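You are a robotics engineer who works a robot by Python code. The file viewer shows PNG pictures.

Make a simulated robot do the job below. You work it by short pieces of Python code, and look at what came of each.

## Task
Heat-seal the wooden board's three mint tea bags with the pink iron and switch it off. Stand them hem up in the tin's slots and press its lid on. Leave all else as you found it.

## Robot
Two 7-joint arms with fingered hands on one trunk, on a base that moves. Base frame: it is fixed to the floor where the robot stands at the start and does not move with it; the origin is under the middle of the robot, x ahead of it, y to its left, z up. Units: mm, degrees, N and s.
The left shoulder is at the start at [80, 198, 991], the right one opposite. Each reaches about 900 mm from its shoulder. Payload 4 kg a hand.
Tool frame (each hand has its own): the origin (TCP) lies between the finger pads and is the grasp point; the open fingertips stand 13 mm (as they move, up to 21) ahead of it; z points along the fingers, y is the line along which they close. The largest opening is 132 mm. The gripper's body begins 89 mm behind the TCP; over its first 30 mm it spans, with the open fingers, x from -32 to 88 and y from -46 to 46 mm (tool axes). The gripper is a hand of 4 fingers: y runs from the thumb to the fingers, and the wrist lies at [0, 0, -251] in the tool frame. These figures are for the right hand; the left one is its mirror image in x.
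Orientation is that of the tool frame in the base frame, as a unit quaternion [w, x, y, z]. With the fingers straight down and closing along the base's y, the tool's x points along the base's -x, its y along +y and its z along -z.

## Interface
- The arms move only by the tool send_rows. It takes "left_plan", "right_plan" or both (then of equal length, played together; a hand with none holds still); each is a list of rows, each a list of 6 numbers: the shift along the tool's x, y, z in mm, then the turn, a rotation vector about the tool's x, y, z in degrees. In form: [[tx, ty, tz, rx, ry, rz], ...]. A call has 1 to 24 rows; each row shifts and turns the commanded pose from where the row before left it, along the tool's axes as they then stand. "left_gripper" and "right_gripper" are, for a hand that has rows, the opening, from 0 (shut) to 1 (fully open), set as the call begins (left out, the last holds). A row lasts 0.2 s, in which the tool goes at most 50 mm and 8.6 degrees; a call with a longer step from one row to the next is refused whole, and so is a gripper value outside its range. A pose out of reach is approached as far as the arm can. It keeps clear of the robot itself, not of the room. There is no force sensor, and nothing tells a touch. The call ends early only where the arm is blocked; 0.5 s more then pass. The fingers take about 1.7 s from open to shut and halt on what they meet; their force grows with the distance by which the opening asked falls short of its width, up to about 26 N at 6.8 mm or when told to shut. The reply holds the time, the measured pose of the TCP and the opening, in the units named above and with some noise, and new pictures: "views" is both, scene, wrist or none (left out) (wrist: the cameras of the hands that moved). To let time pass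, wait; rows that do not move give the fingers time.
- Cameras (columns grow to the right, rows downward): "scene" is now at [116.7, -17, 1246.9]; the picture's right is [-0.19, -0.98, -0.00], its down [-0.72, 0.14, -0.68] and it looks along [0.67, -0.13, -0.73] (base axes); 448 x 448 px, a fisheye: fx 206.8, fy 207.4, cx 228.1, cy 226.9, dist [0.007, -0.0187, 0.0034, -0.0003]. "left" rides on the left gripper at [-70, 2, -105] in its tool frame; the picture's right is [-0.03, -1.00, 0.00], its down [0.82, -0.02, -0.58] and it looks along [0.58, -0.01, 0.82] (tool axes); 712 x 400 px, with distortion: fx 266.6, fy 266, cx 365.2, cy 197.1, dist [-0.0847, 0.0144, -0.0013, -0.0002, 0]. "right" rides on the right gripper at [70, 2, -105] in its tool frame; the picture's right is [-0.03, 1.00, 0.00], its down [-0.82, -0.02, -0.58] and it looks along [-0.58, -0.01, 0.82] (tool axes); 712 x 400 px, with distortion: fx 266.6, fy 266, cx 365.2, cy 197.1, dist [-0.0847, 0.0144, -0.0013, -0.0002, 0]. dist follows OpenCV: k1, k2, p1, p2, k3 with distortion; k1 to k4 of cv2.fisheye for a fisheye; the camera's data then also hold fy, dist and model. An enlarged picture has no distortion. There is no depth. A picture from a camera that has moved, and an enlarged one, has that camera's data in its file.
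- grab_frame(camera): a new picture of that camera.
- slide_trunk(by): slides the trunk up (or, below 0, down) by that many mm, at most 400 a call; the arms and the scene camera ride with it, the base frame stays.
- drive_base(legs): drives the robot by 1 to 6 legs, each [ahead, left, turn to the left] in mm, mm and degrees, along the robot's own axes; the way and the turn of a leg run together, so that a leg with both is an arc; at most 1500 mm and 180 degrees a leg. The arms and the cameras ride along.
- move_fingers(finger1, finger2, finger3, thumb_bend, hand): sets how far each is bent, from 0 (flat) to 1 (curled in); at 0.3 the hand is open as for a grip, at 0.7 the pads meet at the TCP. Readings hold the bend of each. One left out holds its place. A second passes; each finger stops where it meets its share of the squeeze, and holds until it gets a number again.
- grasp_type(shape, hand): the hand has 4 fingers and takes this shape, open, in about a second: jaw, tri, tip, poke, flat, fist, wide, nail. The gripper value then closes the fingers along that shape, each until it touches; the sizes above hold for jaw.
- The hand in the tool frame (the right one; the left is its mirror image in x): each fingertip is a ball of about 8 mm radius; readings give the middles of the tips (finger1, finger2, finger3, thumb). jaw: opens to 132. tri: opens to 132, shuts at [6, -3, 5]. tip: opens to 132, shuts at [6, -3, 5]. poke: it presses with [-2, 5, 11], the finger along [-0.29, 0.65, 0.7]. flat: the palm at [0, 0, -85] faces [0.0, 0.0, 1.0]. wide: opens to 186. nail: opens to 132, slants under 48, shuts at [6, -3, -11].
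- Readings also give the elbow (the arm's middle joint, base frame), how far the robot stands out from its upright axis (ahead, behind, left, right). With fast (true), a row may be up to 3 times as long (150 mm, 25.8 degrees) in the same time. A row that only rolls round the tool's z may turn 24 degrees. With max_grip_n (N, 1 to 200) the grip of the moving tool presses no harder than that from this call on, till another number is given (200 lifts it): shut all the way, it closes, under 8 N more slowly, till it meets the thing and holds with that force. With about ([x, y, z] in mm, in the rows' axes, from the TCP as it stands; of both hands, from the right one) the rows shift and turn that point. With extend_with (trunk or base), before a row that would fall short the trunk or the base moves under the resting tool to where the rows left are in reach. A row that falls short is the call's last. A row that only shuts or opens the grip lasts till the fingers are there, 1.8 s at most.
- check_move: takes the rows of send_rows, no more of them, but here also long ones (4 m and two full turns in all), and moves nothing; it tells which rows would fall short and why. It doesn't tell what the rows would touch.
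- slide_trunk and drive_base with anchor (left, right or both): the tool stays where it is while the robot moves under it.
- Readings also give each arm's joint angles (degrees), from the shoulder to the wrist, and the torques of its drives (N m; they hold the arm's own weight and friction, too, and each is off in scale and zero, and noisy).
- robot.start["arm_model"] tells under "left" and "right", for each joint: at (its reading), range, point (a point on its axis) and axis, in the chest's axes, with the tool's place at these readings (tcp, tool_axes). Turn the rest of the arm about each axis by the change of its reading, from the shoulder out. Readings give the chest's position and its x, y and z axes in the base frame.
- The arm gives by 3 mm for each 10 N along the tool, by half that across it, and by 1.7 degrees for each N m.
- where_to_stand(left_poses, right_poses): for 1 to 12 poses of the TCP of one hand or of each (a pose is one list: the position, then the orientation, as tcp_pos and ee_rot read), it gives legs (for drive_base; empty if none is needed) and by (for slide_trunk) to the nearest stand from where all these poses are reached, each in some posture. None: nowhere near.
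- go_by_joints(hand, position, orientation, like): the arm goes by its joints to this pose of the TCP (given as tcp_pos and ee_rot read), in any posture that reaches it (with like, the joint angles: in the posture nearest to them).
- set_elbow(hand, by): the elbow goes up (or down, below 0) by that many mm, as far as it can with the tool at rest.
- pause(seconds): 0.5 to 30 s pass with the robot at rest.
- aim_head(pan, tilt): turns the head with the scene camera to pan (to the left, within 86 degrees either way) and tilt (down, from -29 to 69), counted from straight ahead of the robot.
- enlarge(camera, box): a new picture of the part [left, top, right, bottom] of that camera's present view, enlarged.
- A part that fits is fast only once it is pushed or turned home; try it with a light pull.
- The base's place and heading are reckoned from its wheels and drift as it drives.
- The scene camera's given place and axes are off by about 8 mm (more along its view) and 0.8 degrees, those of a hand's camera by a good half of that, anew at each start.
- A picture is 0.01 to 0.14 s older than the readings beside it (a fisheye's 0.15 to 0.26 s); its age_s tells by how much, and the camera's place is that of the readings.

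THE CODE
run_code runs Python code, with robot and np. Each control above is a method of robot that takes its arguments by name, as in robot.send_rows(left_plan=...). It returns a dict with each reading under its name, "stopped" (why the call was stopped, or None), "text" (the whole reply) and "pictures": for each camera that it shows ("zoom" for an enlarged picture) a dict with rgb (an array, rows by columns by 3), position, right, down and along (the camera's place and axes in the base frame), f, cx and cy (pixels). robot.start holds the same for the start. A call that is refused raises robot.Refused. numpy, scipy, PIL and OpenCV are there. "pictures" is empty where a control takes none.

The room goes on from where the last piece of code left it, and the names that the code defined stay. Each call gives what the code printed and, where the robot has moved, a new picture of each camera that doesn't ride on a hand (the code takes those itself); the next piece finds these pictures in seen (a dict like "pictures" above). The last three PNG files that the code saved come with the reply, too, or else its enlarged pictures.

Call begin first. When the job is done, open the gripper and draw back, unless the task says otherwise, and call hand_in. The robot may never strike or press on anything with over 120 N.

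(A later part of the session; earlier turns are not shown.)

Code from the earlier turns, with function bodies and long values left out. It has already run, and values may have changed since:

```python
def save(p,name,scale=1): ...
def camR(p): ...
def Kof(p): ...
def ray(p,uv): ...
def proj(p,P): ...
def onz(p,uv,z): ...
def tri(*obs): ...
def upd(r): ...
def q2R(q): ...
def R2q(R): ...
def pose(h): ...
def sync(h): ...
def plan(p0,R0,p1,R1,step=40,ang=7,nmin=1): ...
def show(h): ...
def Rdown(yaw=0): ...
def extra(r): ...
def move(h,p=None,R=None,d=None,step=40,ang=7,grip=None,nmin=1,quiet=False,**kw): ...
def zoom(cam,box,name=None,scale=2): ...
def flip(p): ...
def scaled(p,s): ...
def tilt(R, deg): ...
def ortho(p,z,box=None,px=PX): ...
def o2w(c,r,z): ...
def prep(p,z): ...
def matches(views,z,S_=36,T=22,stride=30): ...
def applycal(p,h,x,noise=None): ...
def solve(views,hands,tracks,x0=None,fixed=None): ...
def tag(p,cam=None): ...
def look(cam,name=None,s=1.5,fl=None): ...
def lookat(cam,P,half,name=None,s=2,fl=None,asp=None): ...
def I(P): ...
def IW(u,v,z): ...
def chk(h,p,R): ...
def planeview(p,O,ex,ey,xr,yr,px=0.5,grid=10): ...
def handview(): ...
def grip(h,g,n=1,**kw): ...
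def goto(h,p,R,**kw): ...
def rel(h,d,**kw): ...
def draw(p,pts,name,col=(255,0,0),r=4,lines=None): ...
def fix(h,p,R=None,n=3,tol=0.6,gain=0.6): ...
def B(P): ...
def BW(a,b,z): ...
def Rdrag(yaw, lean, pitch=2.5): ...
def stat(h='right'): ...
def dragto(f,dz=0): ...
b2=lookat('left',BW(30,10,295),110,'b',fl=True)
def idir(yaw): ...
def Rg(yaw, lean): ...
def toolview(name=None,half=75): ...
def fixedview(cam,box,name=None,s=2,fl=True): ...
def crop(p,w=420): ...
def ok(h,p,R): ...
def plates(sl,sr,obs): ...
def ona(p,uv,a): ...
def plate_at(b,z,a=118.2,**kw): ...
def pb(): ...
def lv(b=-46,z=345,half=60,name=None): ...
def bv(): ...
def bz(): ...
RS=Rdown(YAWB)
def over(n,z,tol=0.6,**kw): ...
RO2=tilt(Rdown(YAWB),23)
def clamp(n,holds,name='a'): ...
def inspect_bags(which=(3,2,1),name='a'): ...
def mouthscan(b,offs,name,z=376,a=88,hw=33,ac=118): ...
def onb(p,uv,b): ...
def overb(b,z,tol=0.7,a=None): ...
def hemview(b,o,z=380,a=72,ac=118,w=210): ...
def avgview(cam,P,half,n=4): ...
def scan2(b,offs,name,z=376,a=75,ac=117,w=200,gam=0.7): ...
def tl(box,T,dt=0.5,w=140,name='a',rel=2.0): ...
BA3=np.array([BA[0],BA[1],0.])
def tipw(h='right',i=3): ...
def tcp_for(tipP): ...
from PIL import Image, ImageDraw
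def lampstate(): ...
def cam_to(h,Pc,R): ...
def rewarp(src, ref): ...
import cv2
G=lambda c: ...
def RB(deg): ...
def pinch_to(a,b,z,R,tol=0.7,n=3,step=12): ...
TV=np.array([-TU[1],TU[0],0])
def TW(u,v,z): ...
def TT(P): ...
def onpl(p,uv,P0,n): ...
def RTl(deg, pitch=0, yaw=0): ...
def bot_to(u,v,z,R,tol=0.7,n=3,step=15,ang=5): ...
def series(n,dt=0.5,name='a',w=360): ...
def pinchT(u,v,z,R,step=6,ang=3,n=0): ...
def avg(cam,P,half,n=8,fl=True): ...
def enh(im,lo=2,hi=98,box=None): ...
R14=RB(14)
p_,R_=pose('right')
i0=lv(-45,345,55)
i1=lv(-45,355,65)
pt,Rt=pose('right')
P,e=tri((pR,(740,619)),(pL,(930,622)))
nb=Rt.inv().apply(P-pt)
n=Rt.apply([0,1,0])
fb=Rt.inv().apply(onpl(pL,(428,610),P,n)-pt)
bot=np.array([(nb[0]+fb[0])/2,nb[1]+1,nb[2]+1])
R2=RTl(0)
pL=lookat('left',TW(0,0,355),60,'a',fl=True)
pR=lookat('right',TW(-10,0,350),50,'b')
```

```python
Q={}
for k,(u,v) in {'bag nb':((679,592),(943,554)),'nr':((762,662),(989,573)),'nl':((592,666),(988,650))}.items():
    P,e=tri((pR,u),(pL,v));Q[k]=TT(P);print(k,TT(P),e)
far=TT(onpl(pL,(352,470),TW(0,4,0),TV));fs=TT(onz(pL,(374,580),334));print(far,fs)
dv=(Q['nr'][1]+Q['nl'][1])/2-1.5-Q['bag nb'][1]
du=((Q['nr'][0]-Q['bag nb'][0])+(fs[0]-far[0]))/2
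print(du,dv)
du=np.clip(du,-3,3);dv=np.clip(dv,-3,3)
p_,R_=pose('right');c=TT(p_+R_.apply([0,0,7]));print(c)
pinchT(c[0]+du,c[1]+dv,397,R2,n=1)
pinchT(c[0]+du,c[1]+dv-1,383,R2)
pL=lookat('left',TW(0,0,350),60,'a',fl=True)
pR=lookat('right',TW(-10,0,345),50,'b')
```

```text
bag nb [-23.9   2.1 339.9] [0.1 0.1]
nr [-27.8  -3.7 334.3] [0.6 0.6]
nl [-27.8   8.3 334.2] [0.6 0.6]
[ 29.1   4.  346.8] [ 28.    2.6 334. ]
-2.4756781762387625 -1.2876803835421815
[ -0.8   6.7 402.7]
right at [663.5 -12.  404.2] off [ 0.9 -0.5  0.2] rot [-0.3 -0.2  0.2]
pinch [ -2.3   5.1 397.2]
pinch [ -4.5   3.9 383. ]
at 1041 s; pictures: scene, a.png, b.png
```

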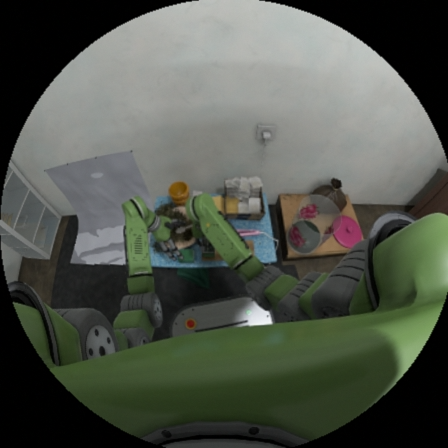

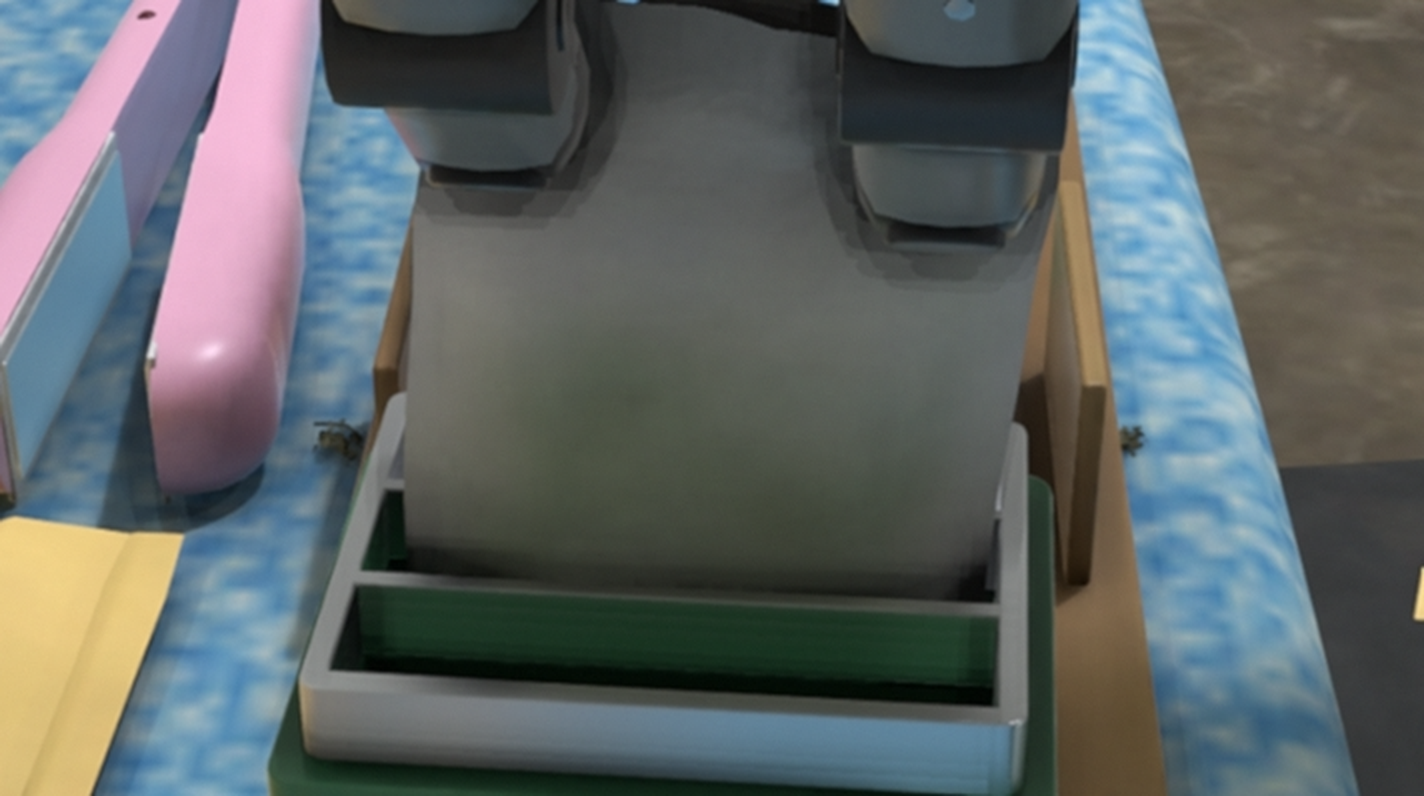

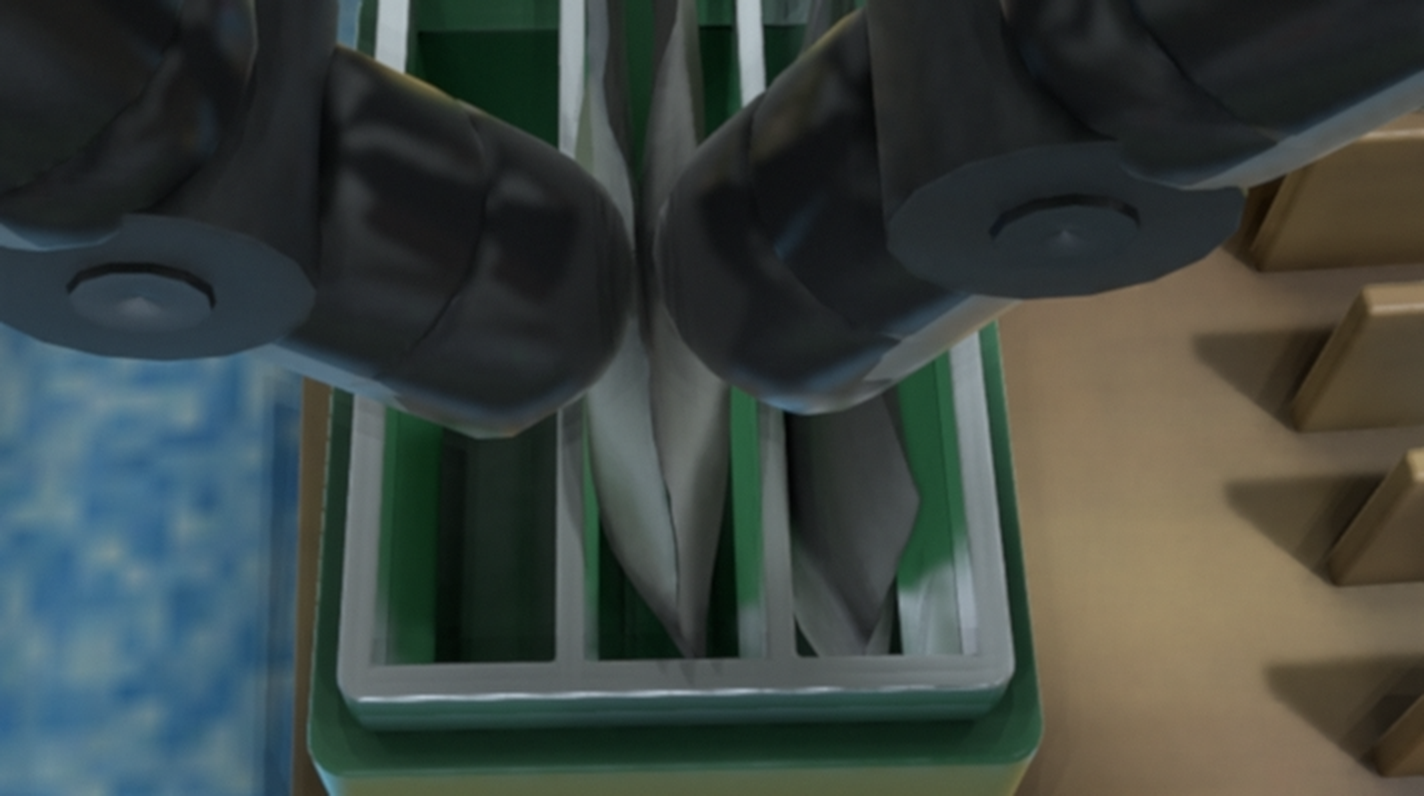

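```python
pinchT(-1.5,3,378,R2)
pinchT(-1.3,2.5,369,R2)
i0=lookat('left',TW(0,0,350),55,None,fl=True)
r=grip('right',12/132,n=3,max_grip_n=200);upd(robot.pause(seconds=0.8))
i1=lookat('left',TW(0,0,350),55,None,fl=True)
Image.fromarray(np.vstack([i0['rgb'][:720],i1['rgb'][:720]]).astype(np.uint8)).save('a.png')
pR=lookat('right',TW(-10,0,345),50,'b')
```

```text
pinch [ -0.1   3.1 377.7]
pinch [ -0.5   1.6 368.9]
open 13.3 bend [0.66, 0.66, 0.66, 0.66] [[17.7, 14.1, 4.4], [-17.5, 13.9, 4.6], [-17.8, -14.1, 5.6], [18.6, -13.6, 4.9]] []
at 1048 s; pictures: scene, a.png, b.png
```

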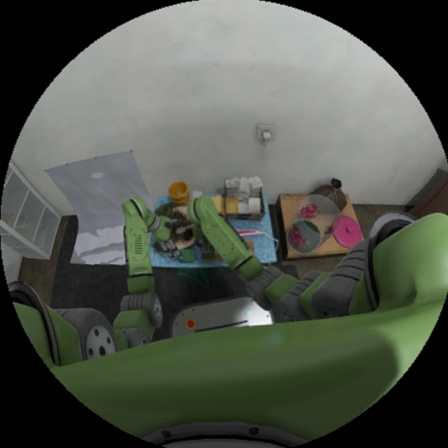

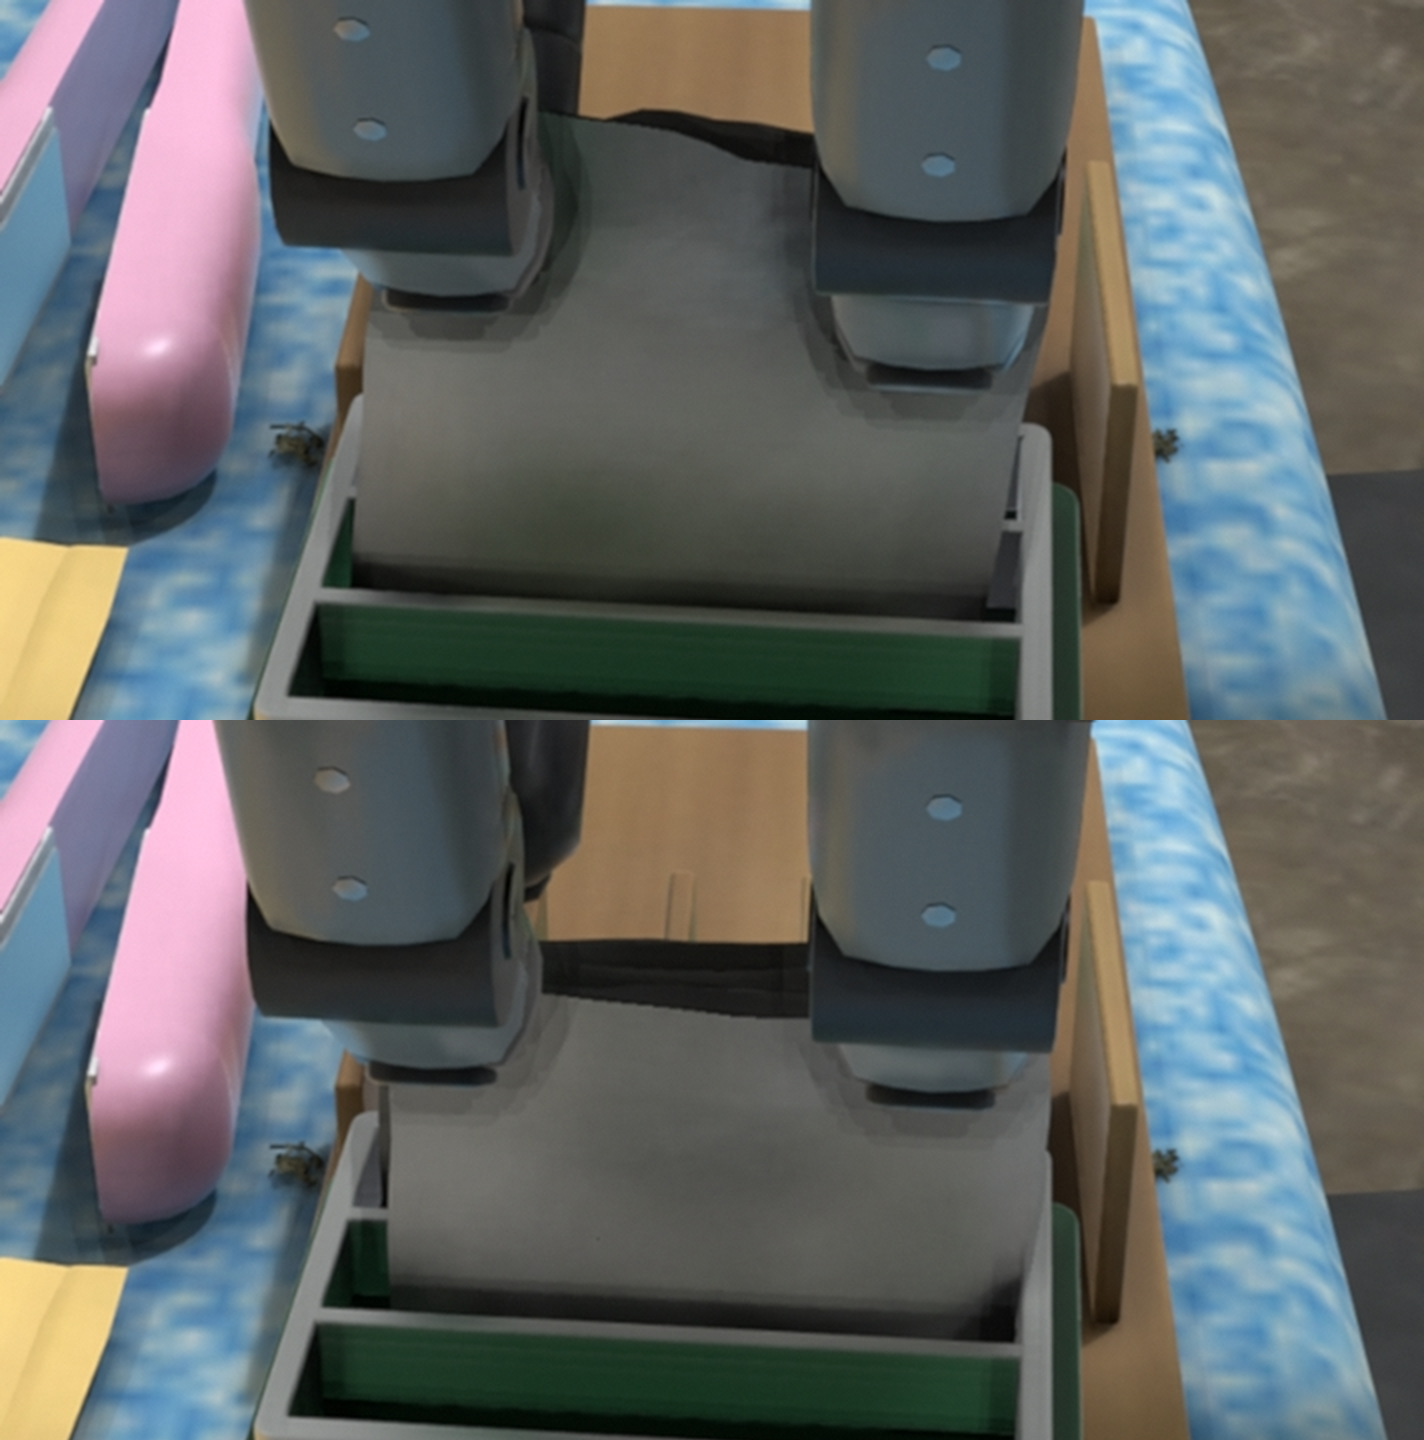

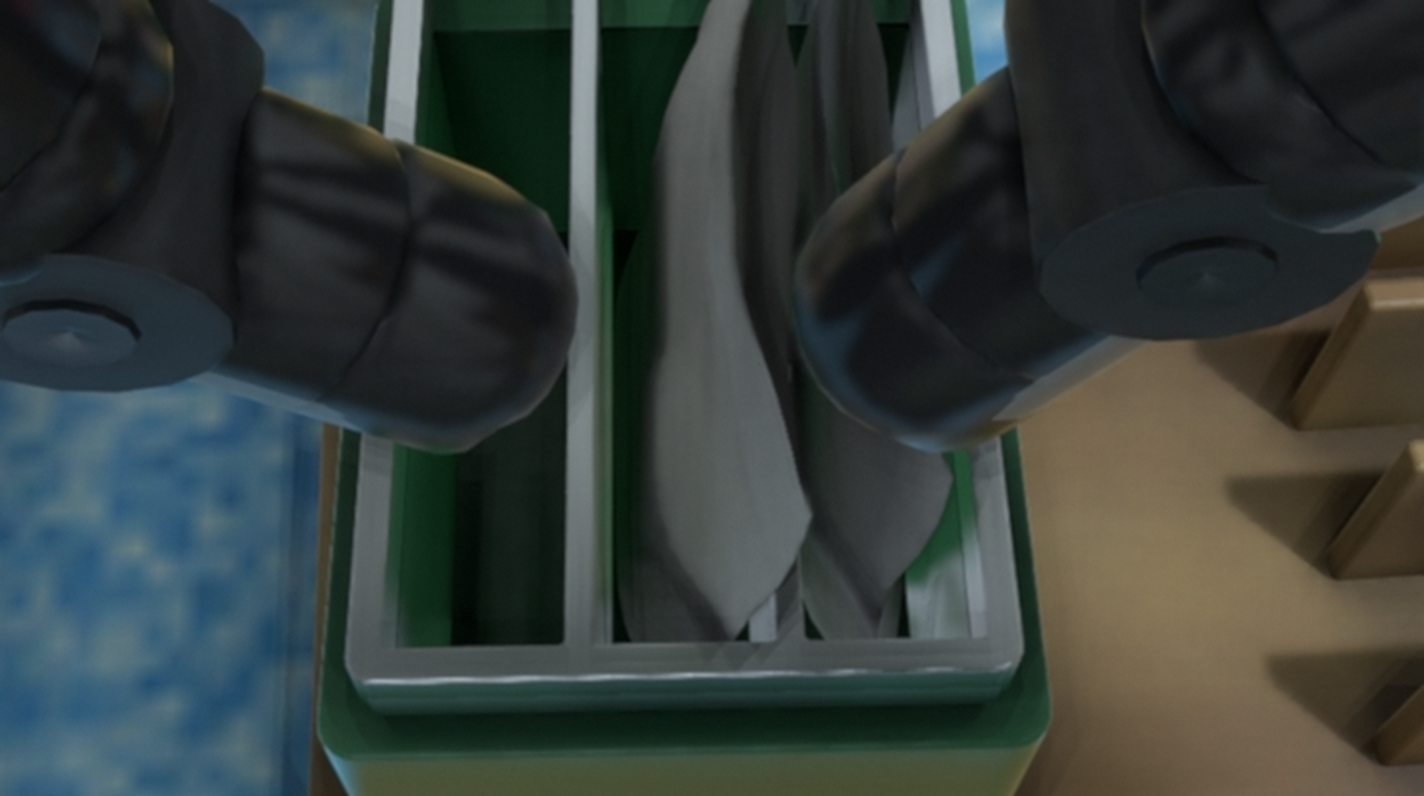

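```python
pinchT(-1,1,385,R2,step=10)
pinchT(10,-45,412,R2,step=20)
pL=lookat('left',TW(0,-3,345),50,'a',fl=True)
for v in (-3,): print([TT(onpl(pL,uv,TW(0,v,0),TV)).round(1).tolist() for uv in ((330,250),(1080,350))])
move('right',BW(117,-24,410),RS,quiet=True)
move('left',BW(290,-22,400),RO2,quiet=True)
pinch_to(117,-23.5,370,RB(6))
save(lv(-22,350,60),'b.png')
pR=lookat('right',BW(117,-22,350),55,'c')
```

```text
pinch [ -2.7   2.1 383.6]
pinch [  9.9 -46.3 413.7]
[[24.4, -3.0, 354.4], [-29.5, -3.0, 349.2]]
right at [ 671.6 -103.5  375. ] off [0.3 0.2 0. ] rot [ 0.1  0.3 -0.2]
pinch point [117.3 -23.3 370. ]
at 1056 s; pictures: scene, a.png, b.png, c.png
```

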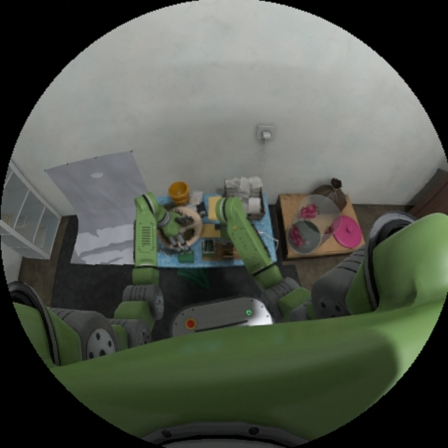

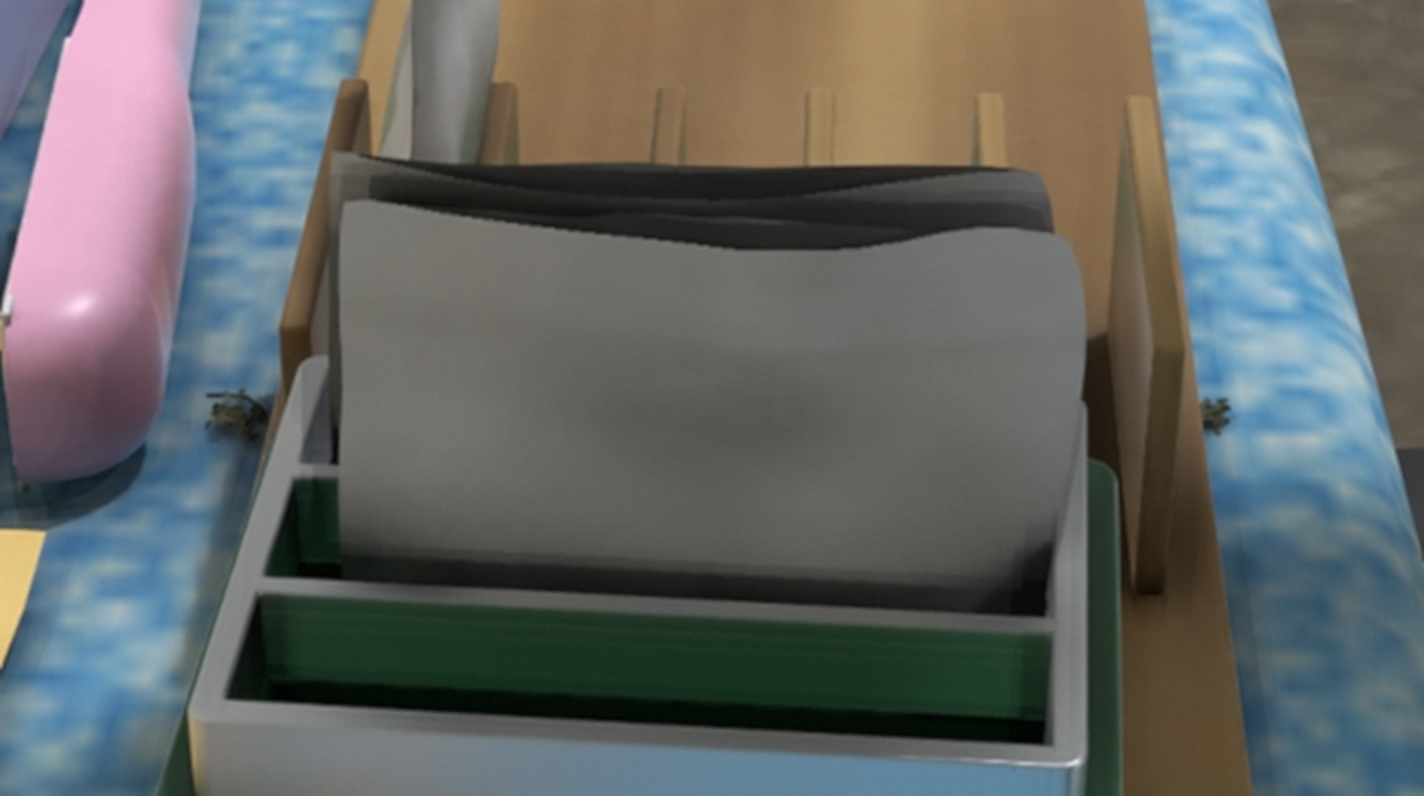

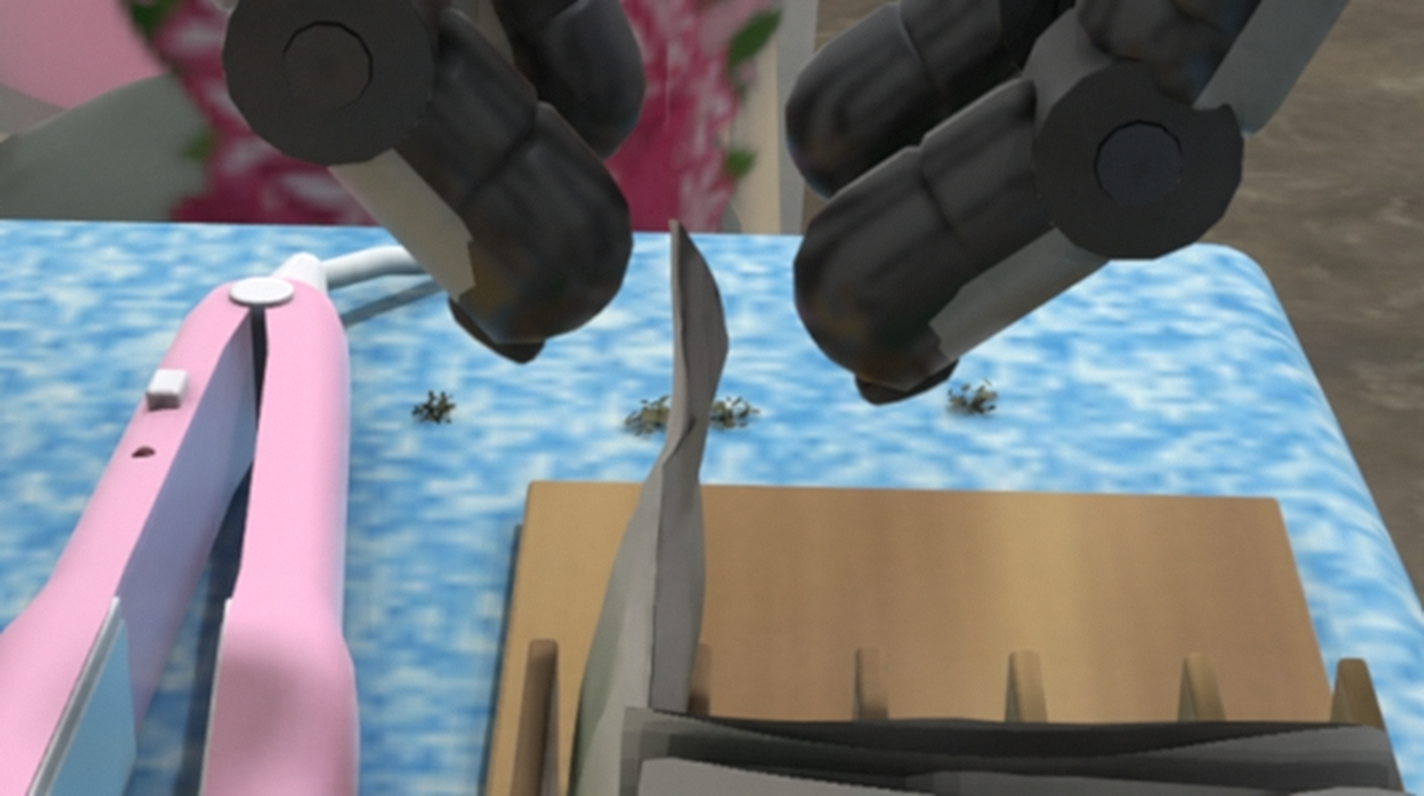

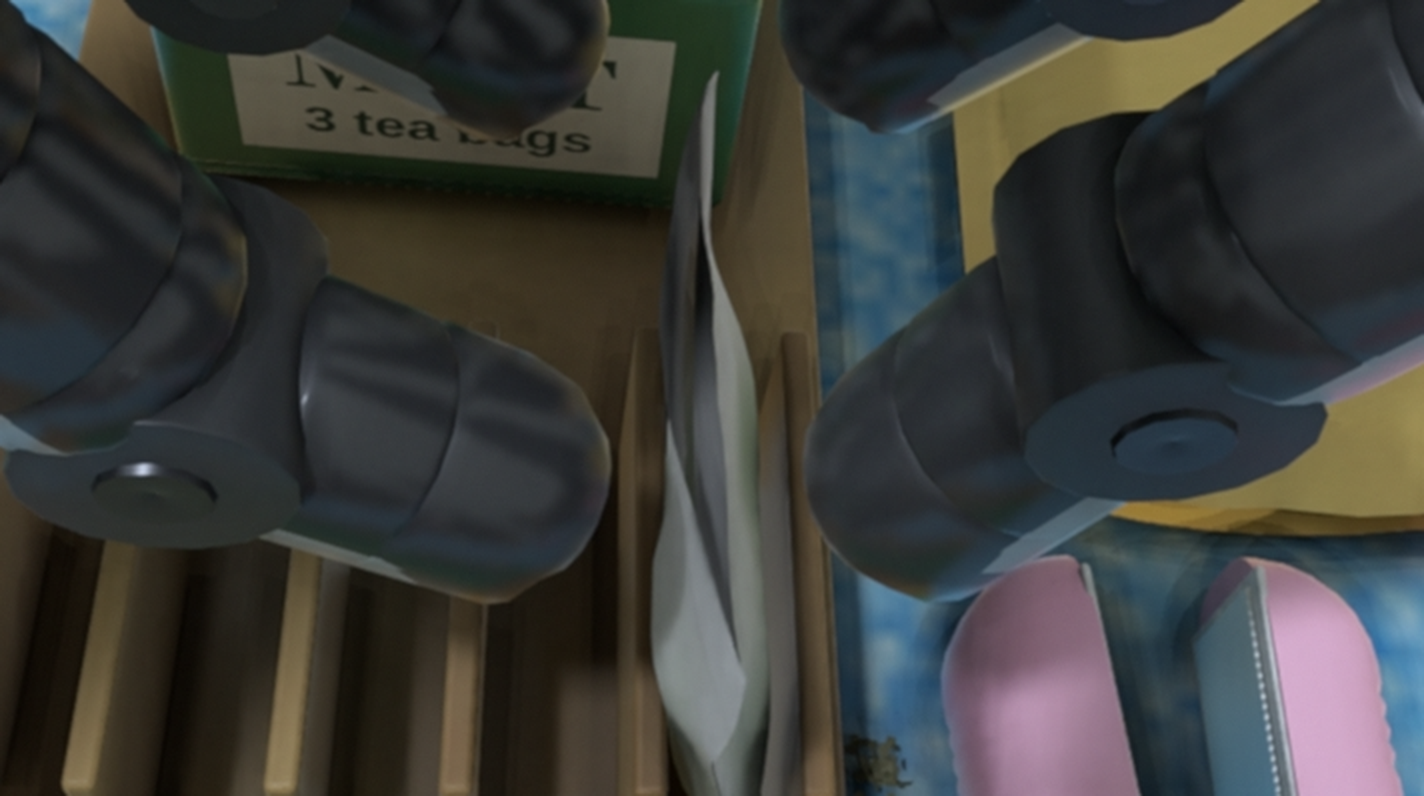

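```python
move('right',d=[0,0,45],quiet=True)
move('right',BW(-50,-40,430),RS,quiet=True)
t=cam_to('left',b2['position'],RO2)+[0,0,-4];print(B(t))
move('left',t,RO2,quiet=True)
z=avg('left',BW(118,-20,338),50,n=6);print(B(z['position']))
def hp(im,s1=2,s2=18,k=14):
    g=im.astype(float).mean(2);g=np.log(g+5)*100
    return np.clip(128+k*(cv2.GaussianBlur(g,(0,0),s1)-cv2.GaussianBlur(g,(0,0),s2)),0,255).astype(np.uint8)
s=1.8;x0,y0=900,220
A=cv2.warpAffine(np.ascontiguousarray(b2['rgb']),np.array([[s,0,-s*x0],[0,s,-s*y0]],float),(560,900),flags=cv2.INTER_CUBIC)
ref=dict(b2);ref.update(rgb=A,f=b2['f']*s,cx=(b2['cx']-x0-60)*s,cy=(b2['cy']-y0)*s)
z['rgb']=z['rgb'].astype(np.uint8);C=rewarp(z,ref)
Image.fromarray(np.hstack([A,C])).save('a.png')
Image.fromarray(np.hstack([hp(A,3,25),hp(C,3,25)])).save('b.png')
```

```text
[275.   98.8 439.9]
[384.4  96.  516.2]
at 1059 s; pictures: scene, a.png, b.png
```

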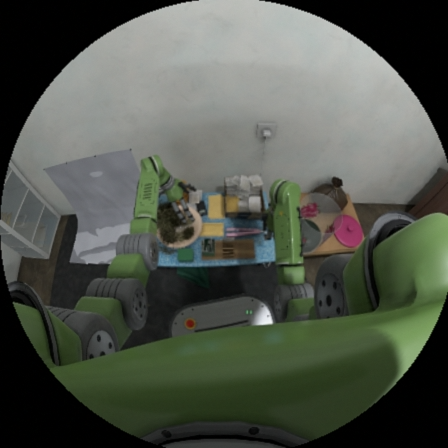

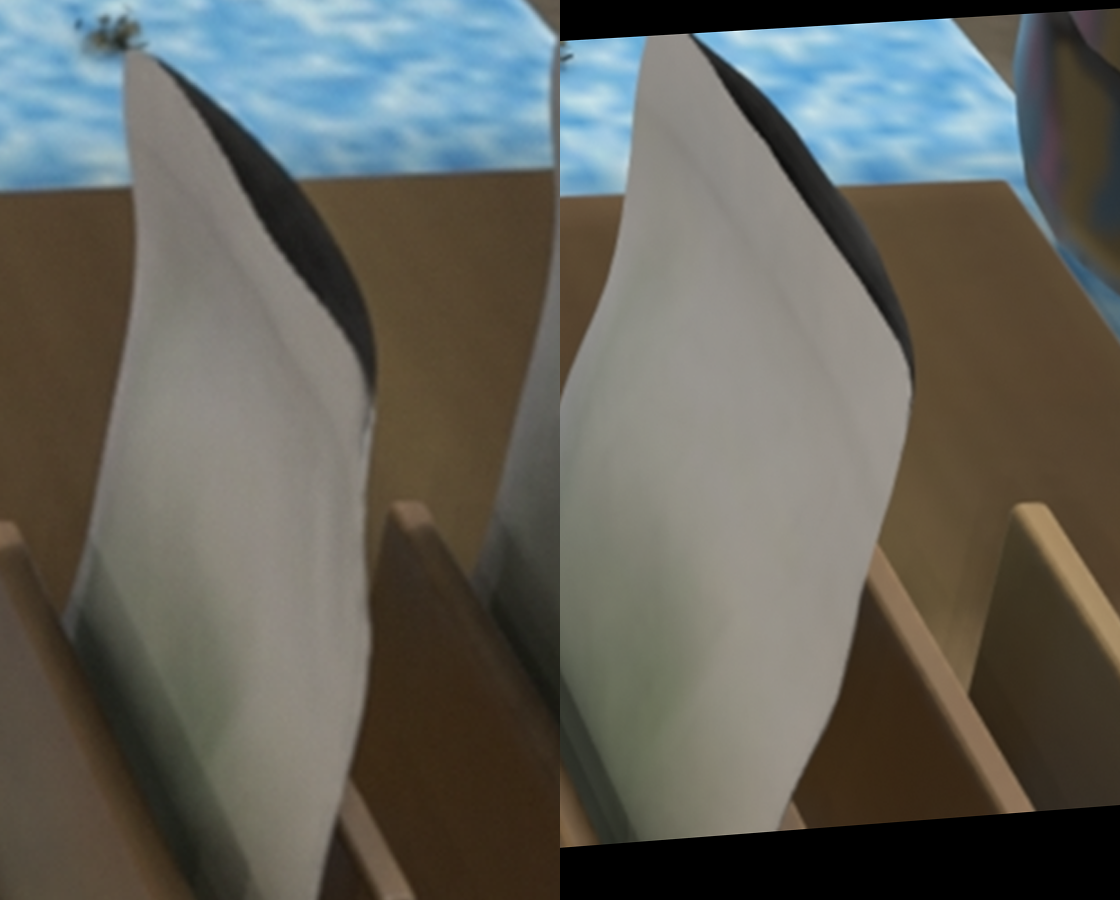

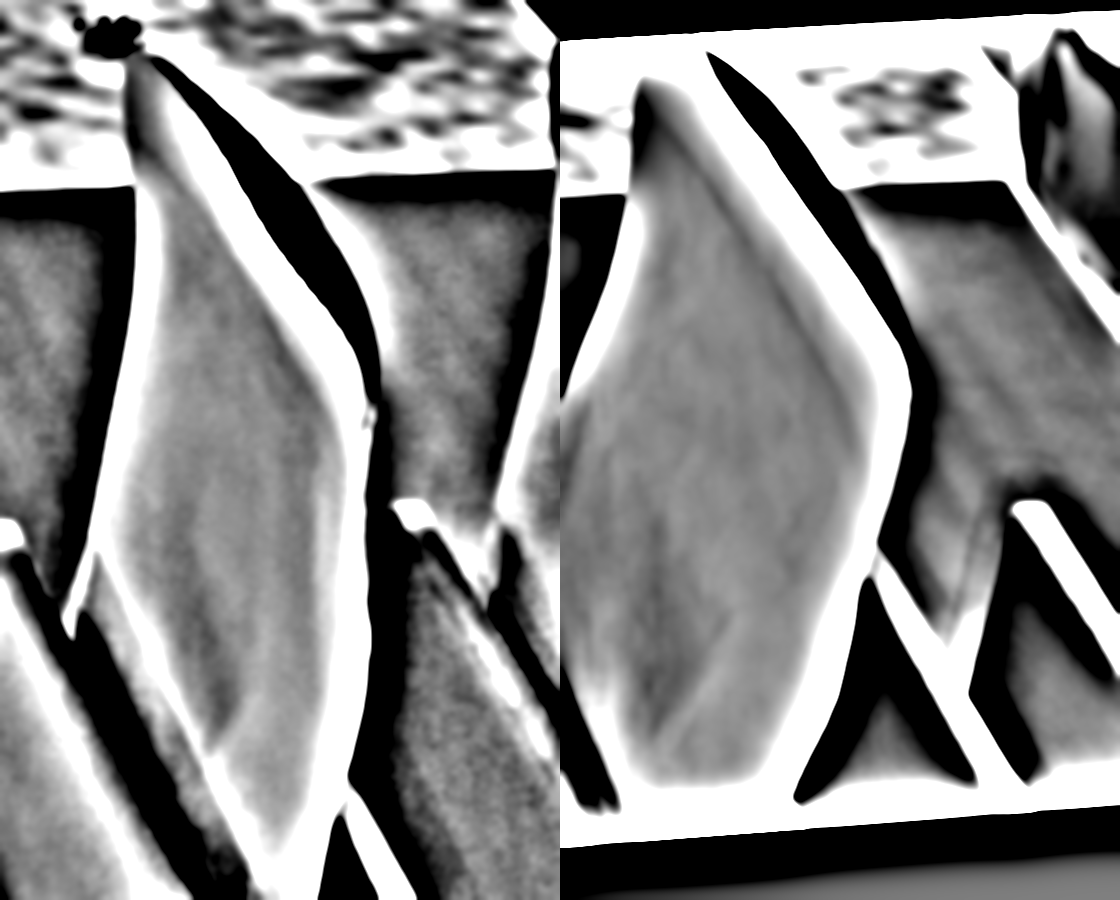

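```python
move('left',BW(290,-22,430),RO2,quiet=True)
move('left',BW(290,-22,400),RO2,quiet=True)
move('right',BW(117,-23,410),RS,quiet=True)
R6=RB(6)
pinch_to(117,-22.8,368,R6,n=2)
pinch_to(117,-22.3,356,R6,n=1,tol=1.0)
pinch_to(117,-21.8,348.5,R6,n=1,tol=1.0)
i0=lv(-22,345,55)
pR=lookat('right',BW(117,-22,345),55,'b')
save(i0,'a.png')
```

```text
right at [ 672.  -104.1  371.9] off [ 0.  -0.3 -1.1] rot [ 0.2 -0.4 -0. ]
pinch point [116.8 -22.7 366.9]
right at [ 671.9 -104.3  362.4] off [-0.6 -0.4  1.4] rot [-0.2 -0.3 -0.1]
pinch point [116.5 -22.8 357.4]
right at [ 672.6 -103.3  353.3] off [-0.4  0.7 -0.2] rot [ 0.  -0.  -0.1]
pinch point [117.6 -22.3 348.3]
at 1066 s; pictures: scene, b.png, a.png
```

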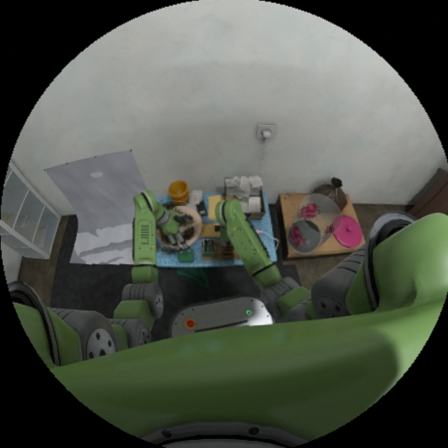

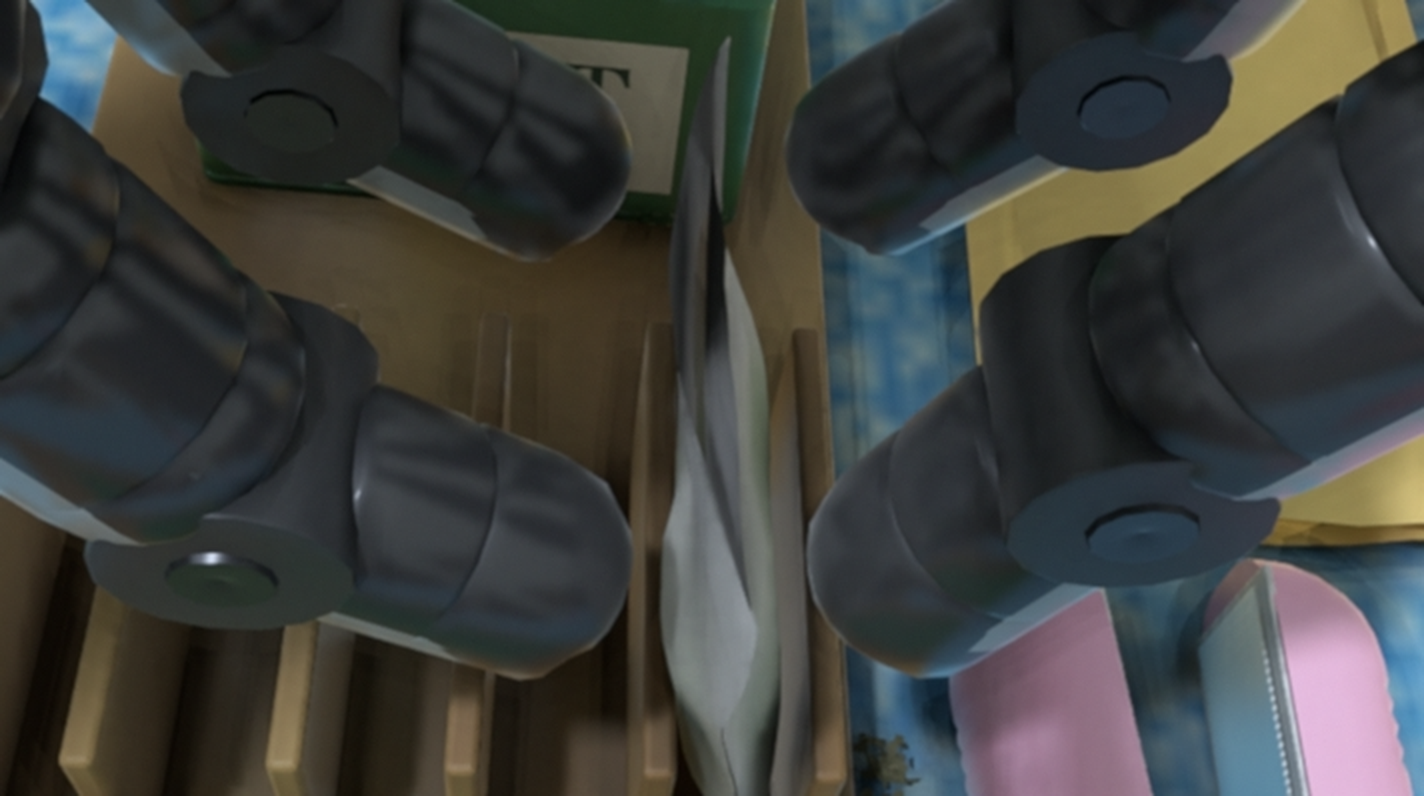

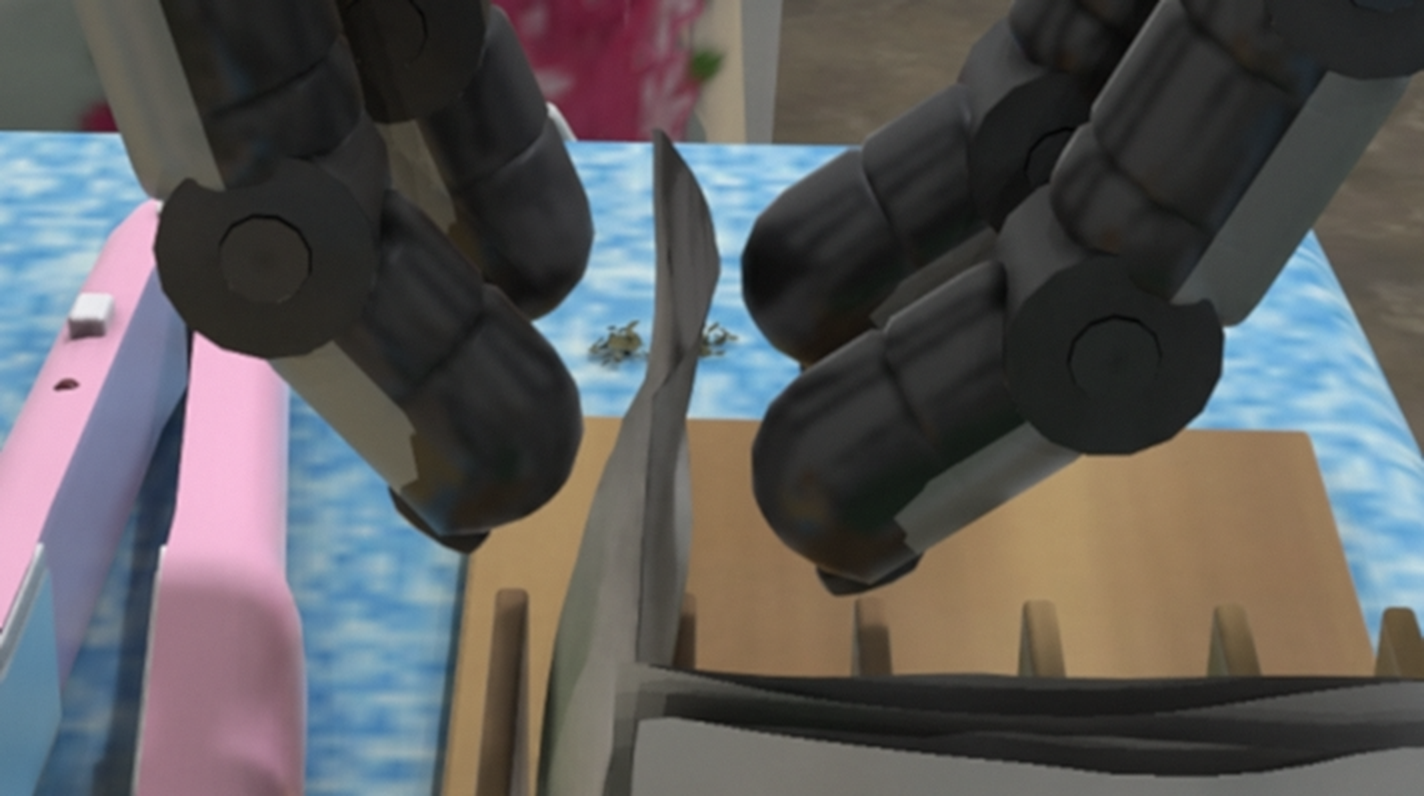

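```python
r=grip('right',0.0,n=2,max_grip_n=4);upd(robot.pause(seconds=0.5))
move('right',d=[0,0,18],quiet=True,step=6)
pinch_to(117,-21,385,RB(3),n=0,step=8)
save(lv(-22,355,65),'c.png')
pinch_to(117,-30,428,RS,n=0,step=15)
move('left',BW(325,-50,420),RO2,quiet=True)
move('right',BW(130,-50,437),RTl(0),quiet=True,step=12,ang=7)
upd(robot.pause(seconds=0.5));stat()
pL=lookat('left',BW(130,-50,395),70,'a',fl=True)
pR=lookat('right',BW(130,-60,390),55,'b')
```

```text
open 0.2 bend [0.68, 0.68, 0.69, 0.7] [[17.6, 9.5, 6.4], [-18.8, 9.0, 8.4], [-17.6, -7.9, 8.2], [19.3, -8.2, 7.8]] []
right at [ 674.5 -102.5  389.7] off [ 0.5  1.7 -0.3] rot [-0.1  0.2 -0. ]
pinch point [118.7 -20.8 384.7]
right at [ 663.9 -104.9  433.6] off [-1.5 -2.2  0.6] rot [ 0.2 -0.3  0. ]
pinch point [114.6 -31.1 428.6]
pos [648.8 -85.4 435.5] err [ 1.   1.2 -1.5] tips [[18.6, 12.9, 7.4], [-17.9, 10.4, 6.8], [-17.9, -7.6, 6.4], [20.1, -5.3, 5.5]] tq [0.42, 9.09, 9.54, 6.1, -0.04, 0.02, -0.01] open 0.2
at 1077 s; pictures: scene, c.png, a.png, b.png
```

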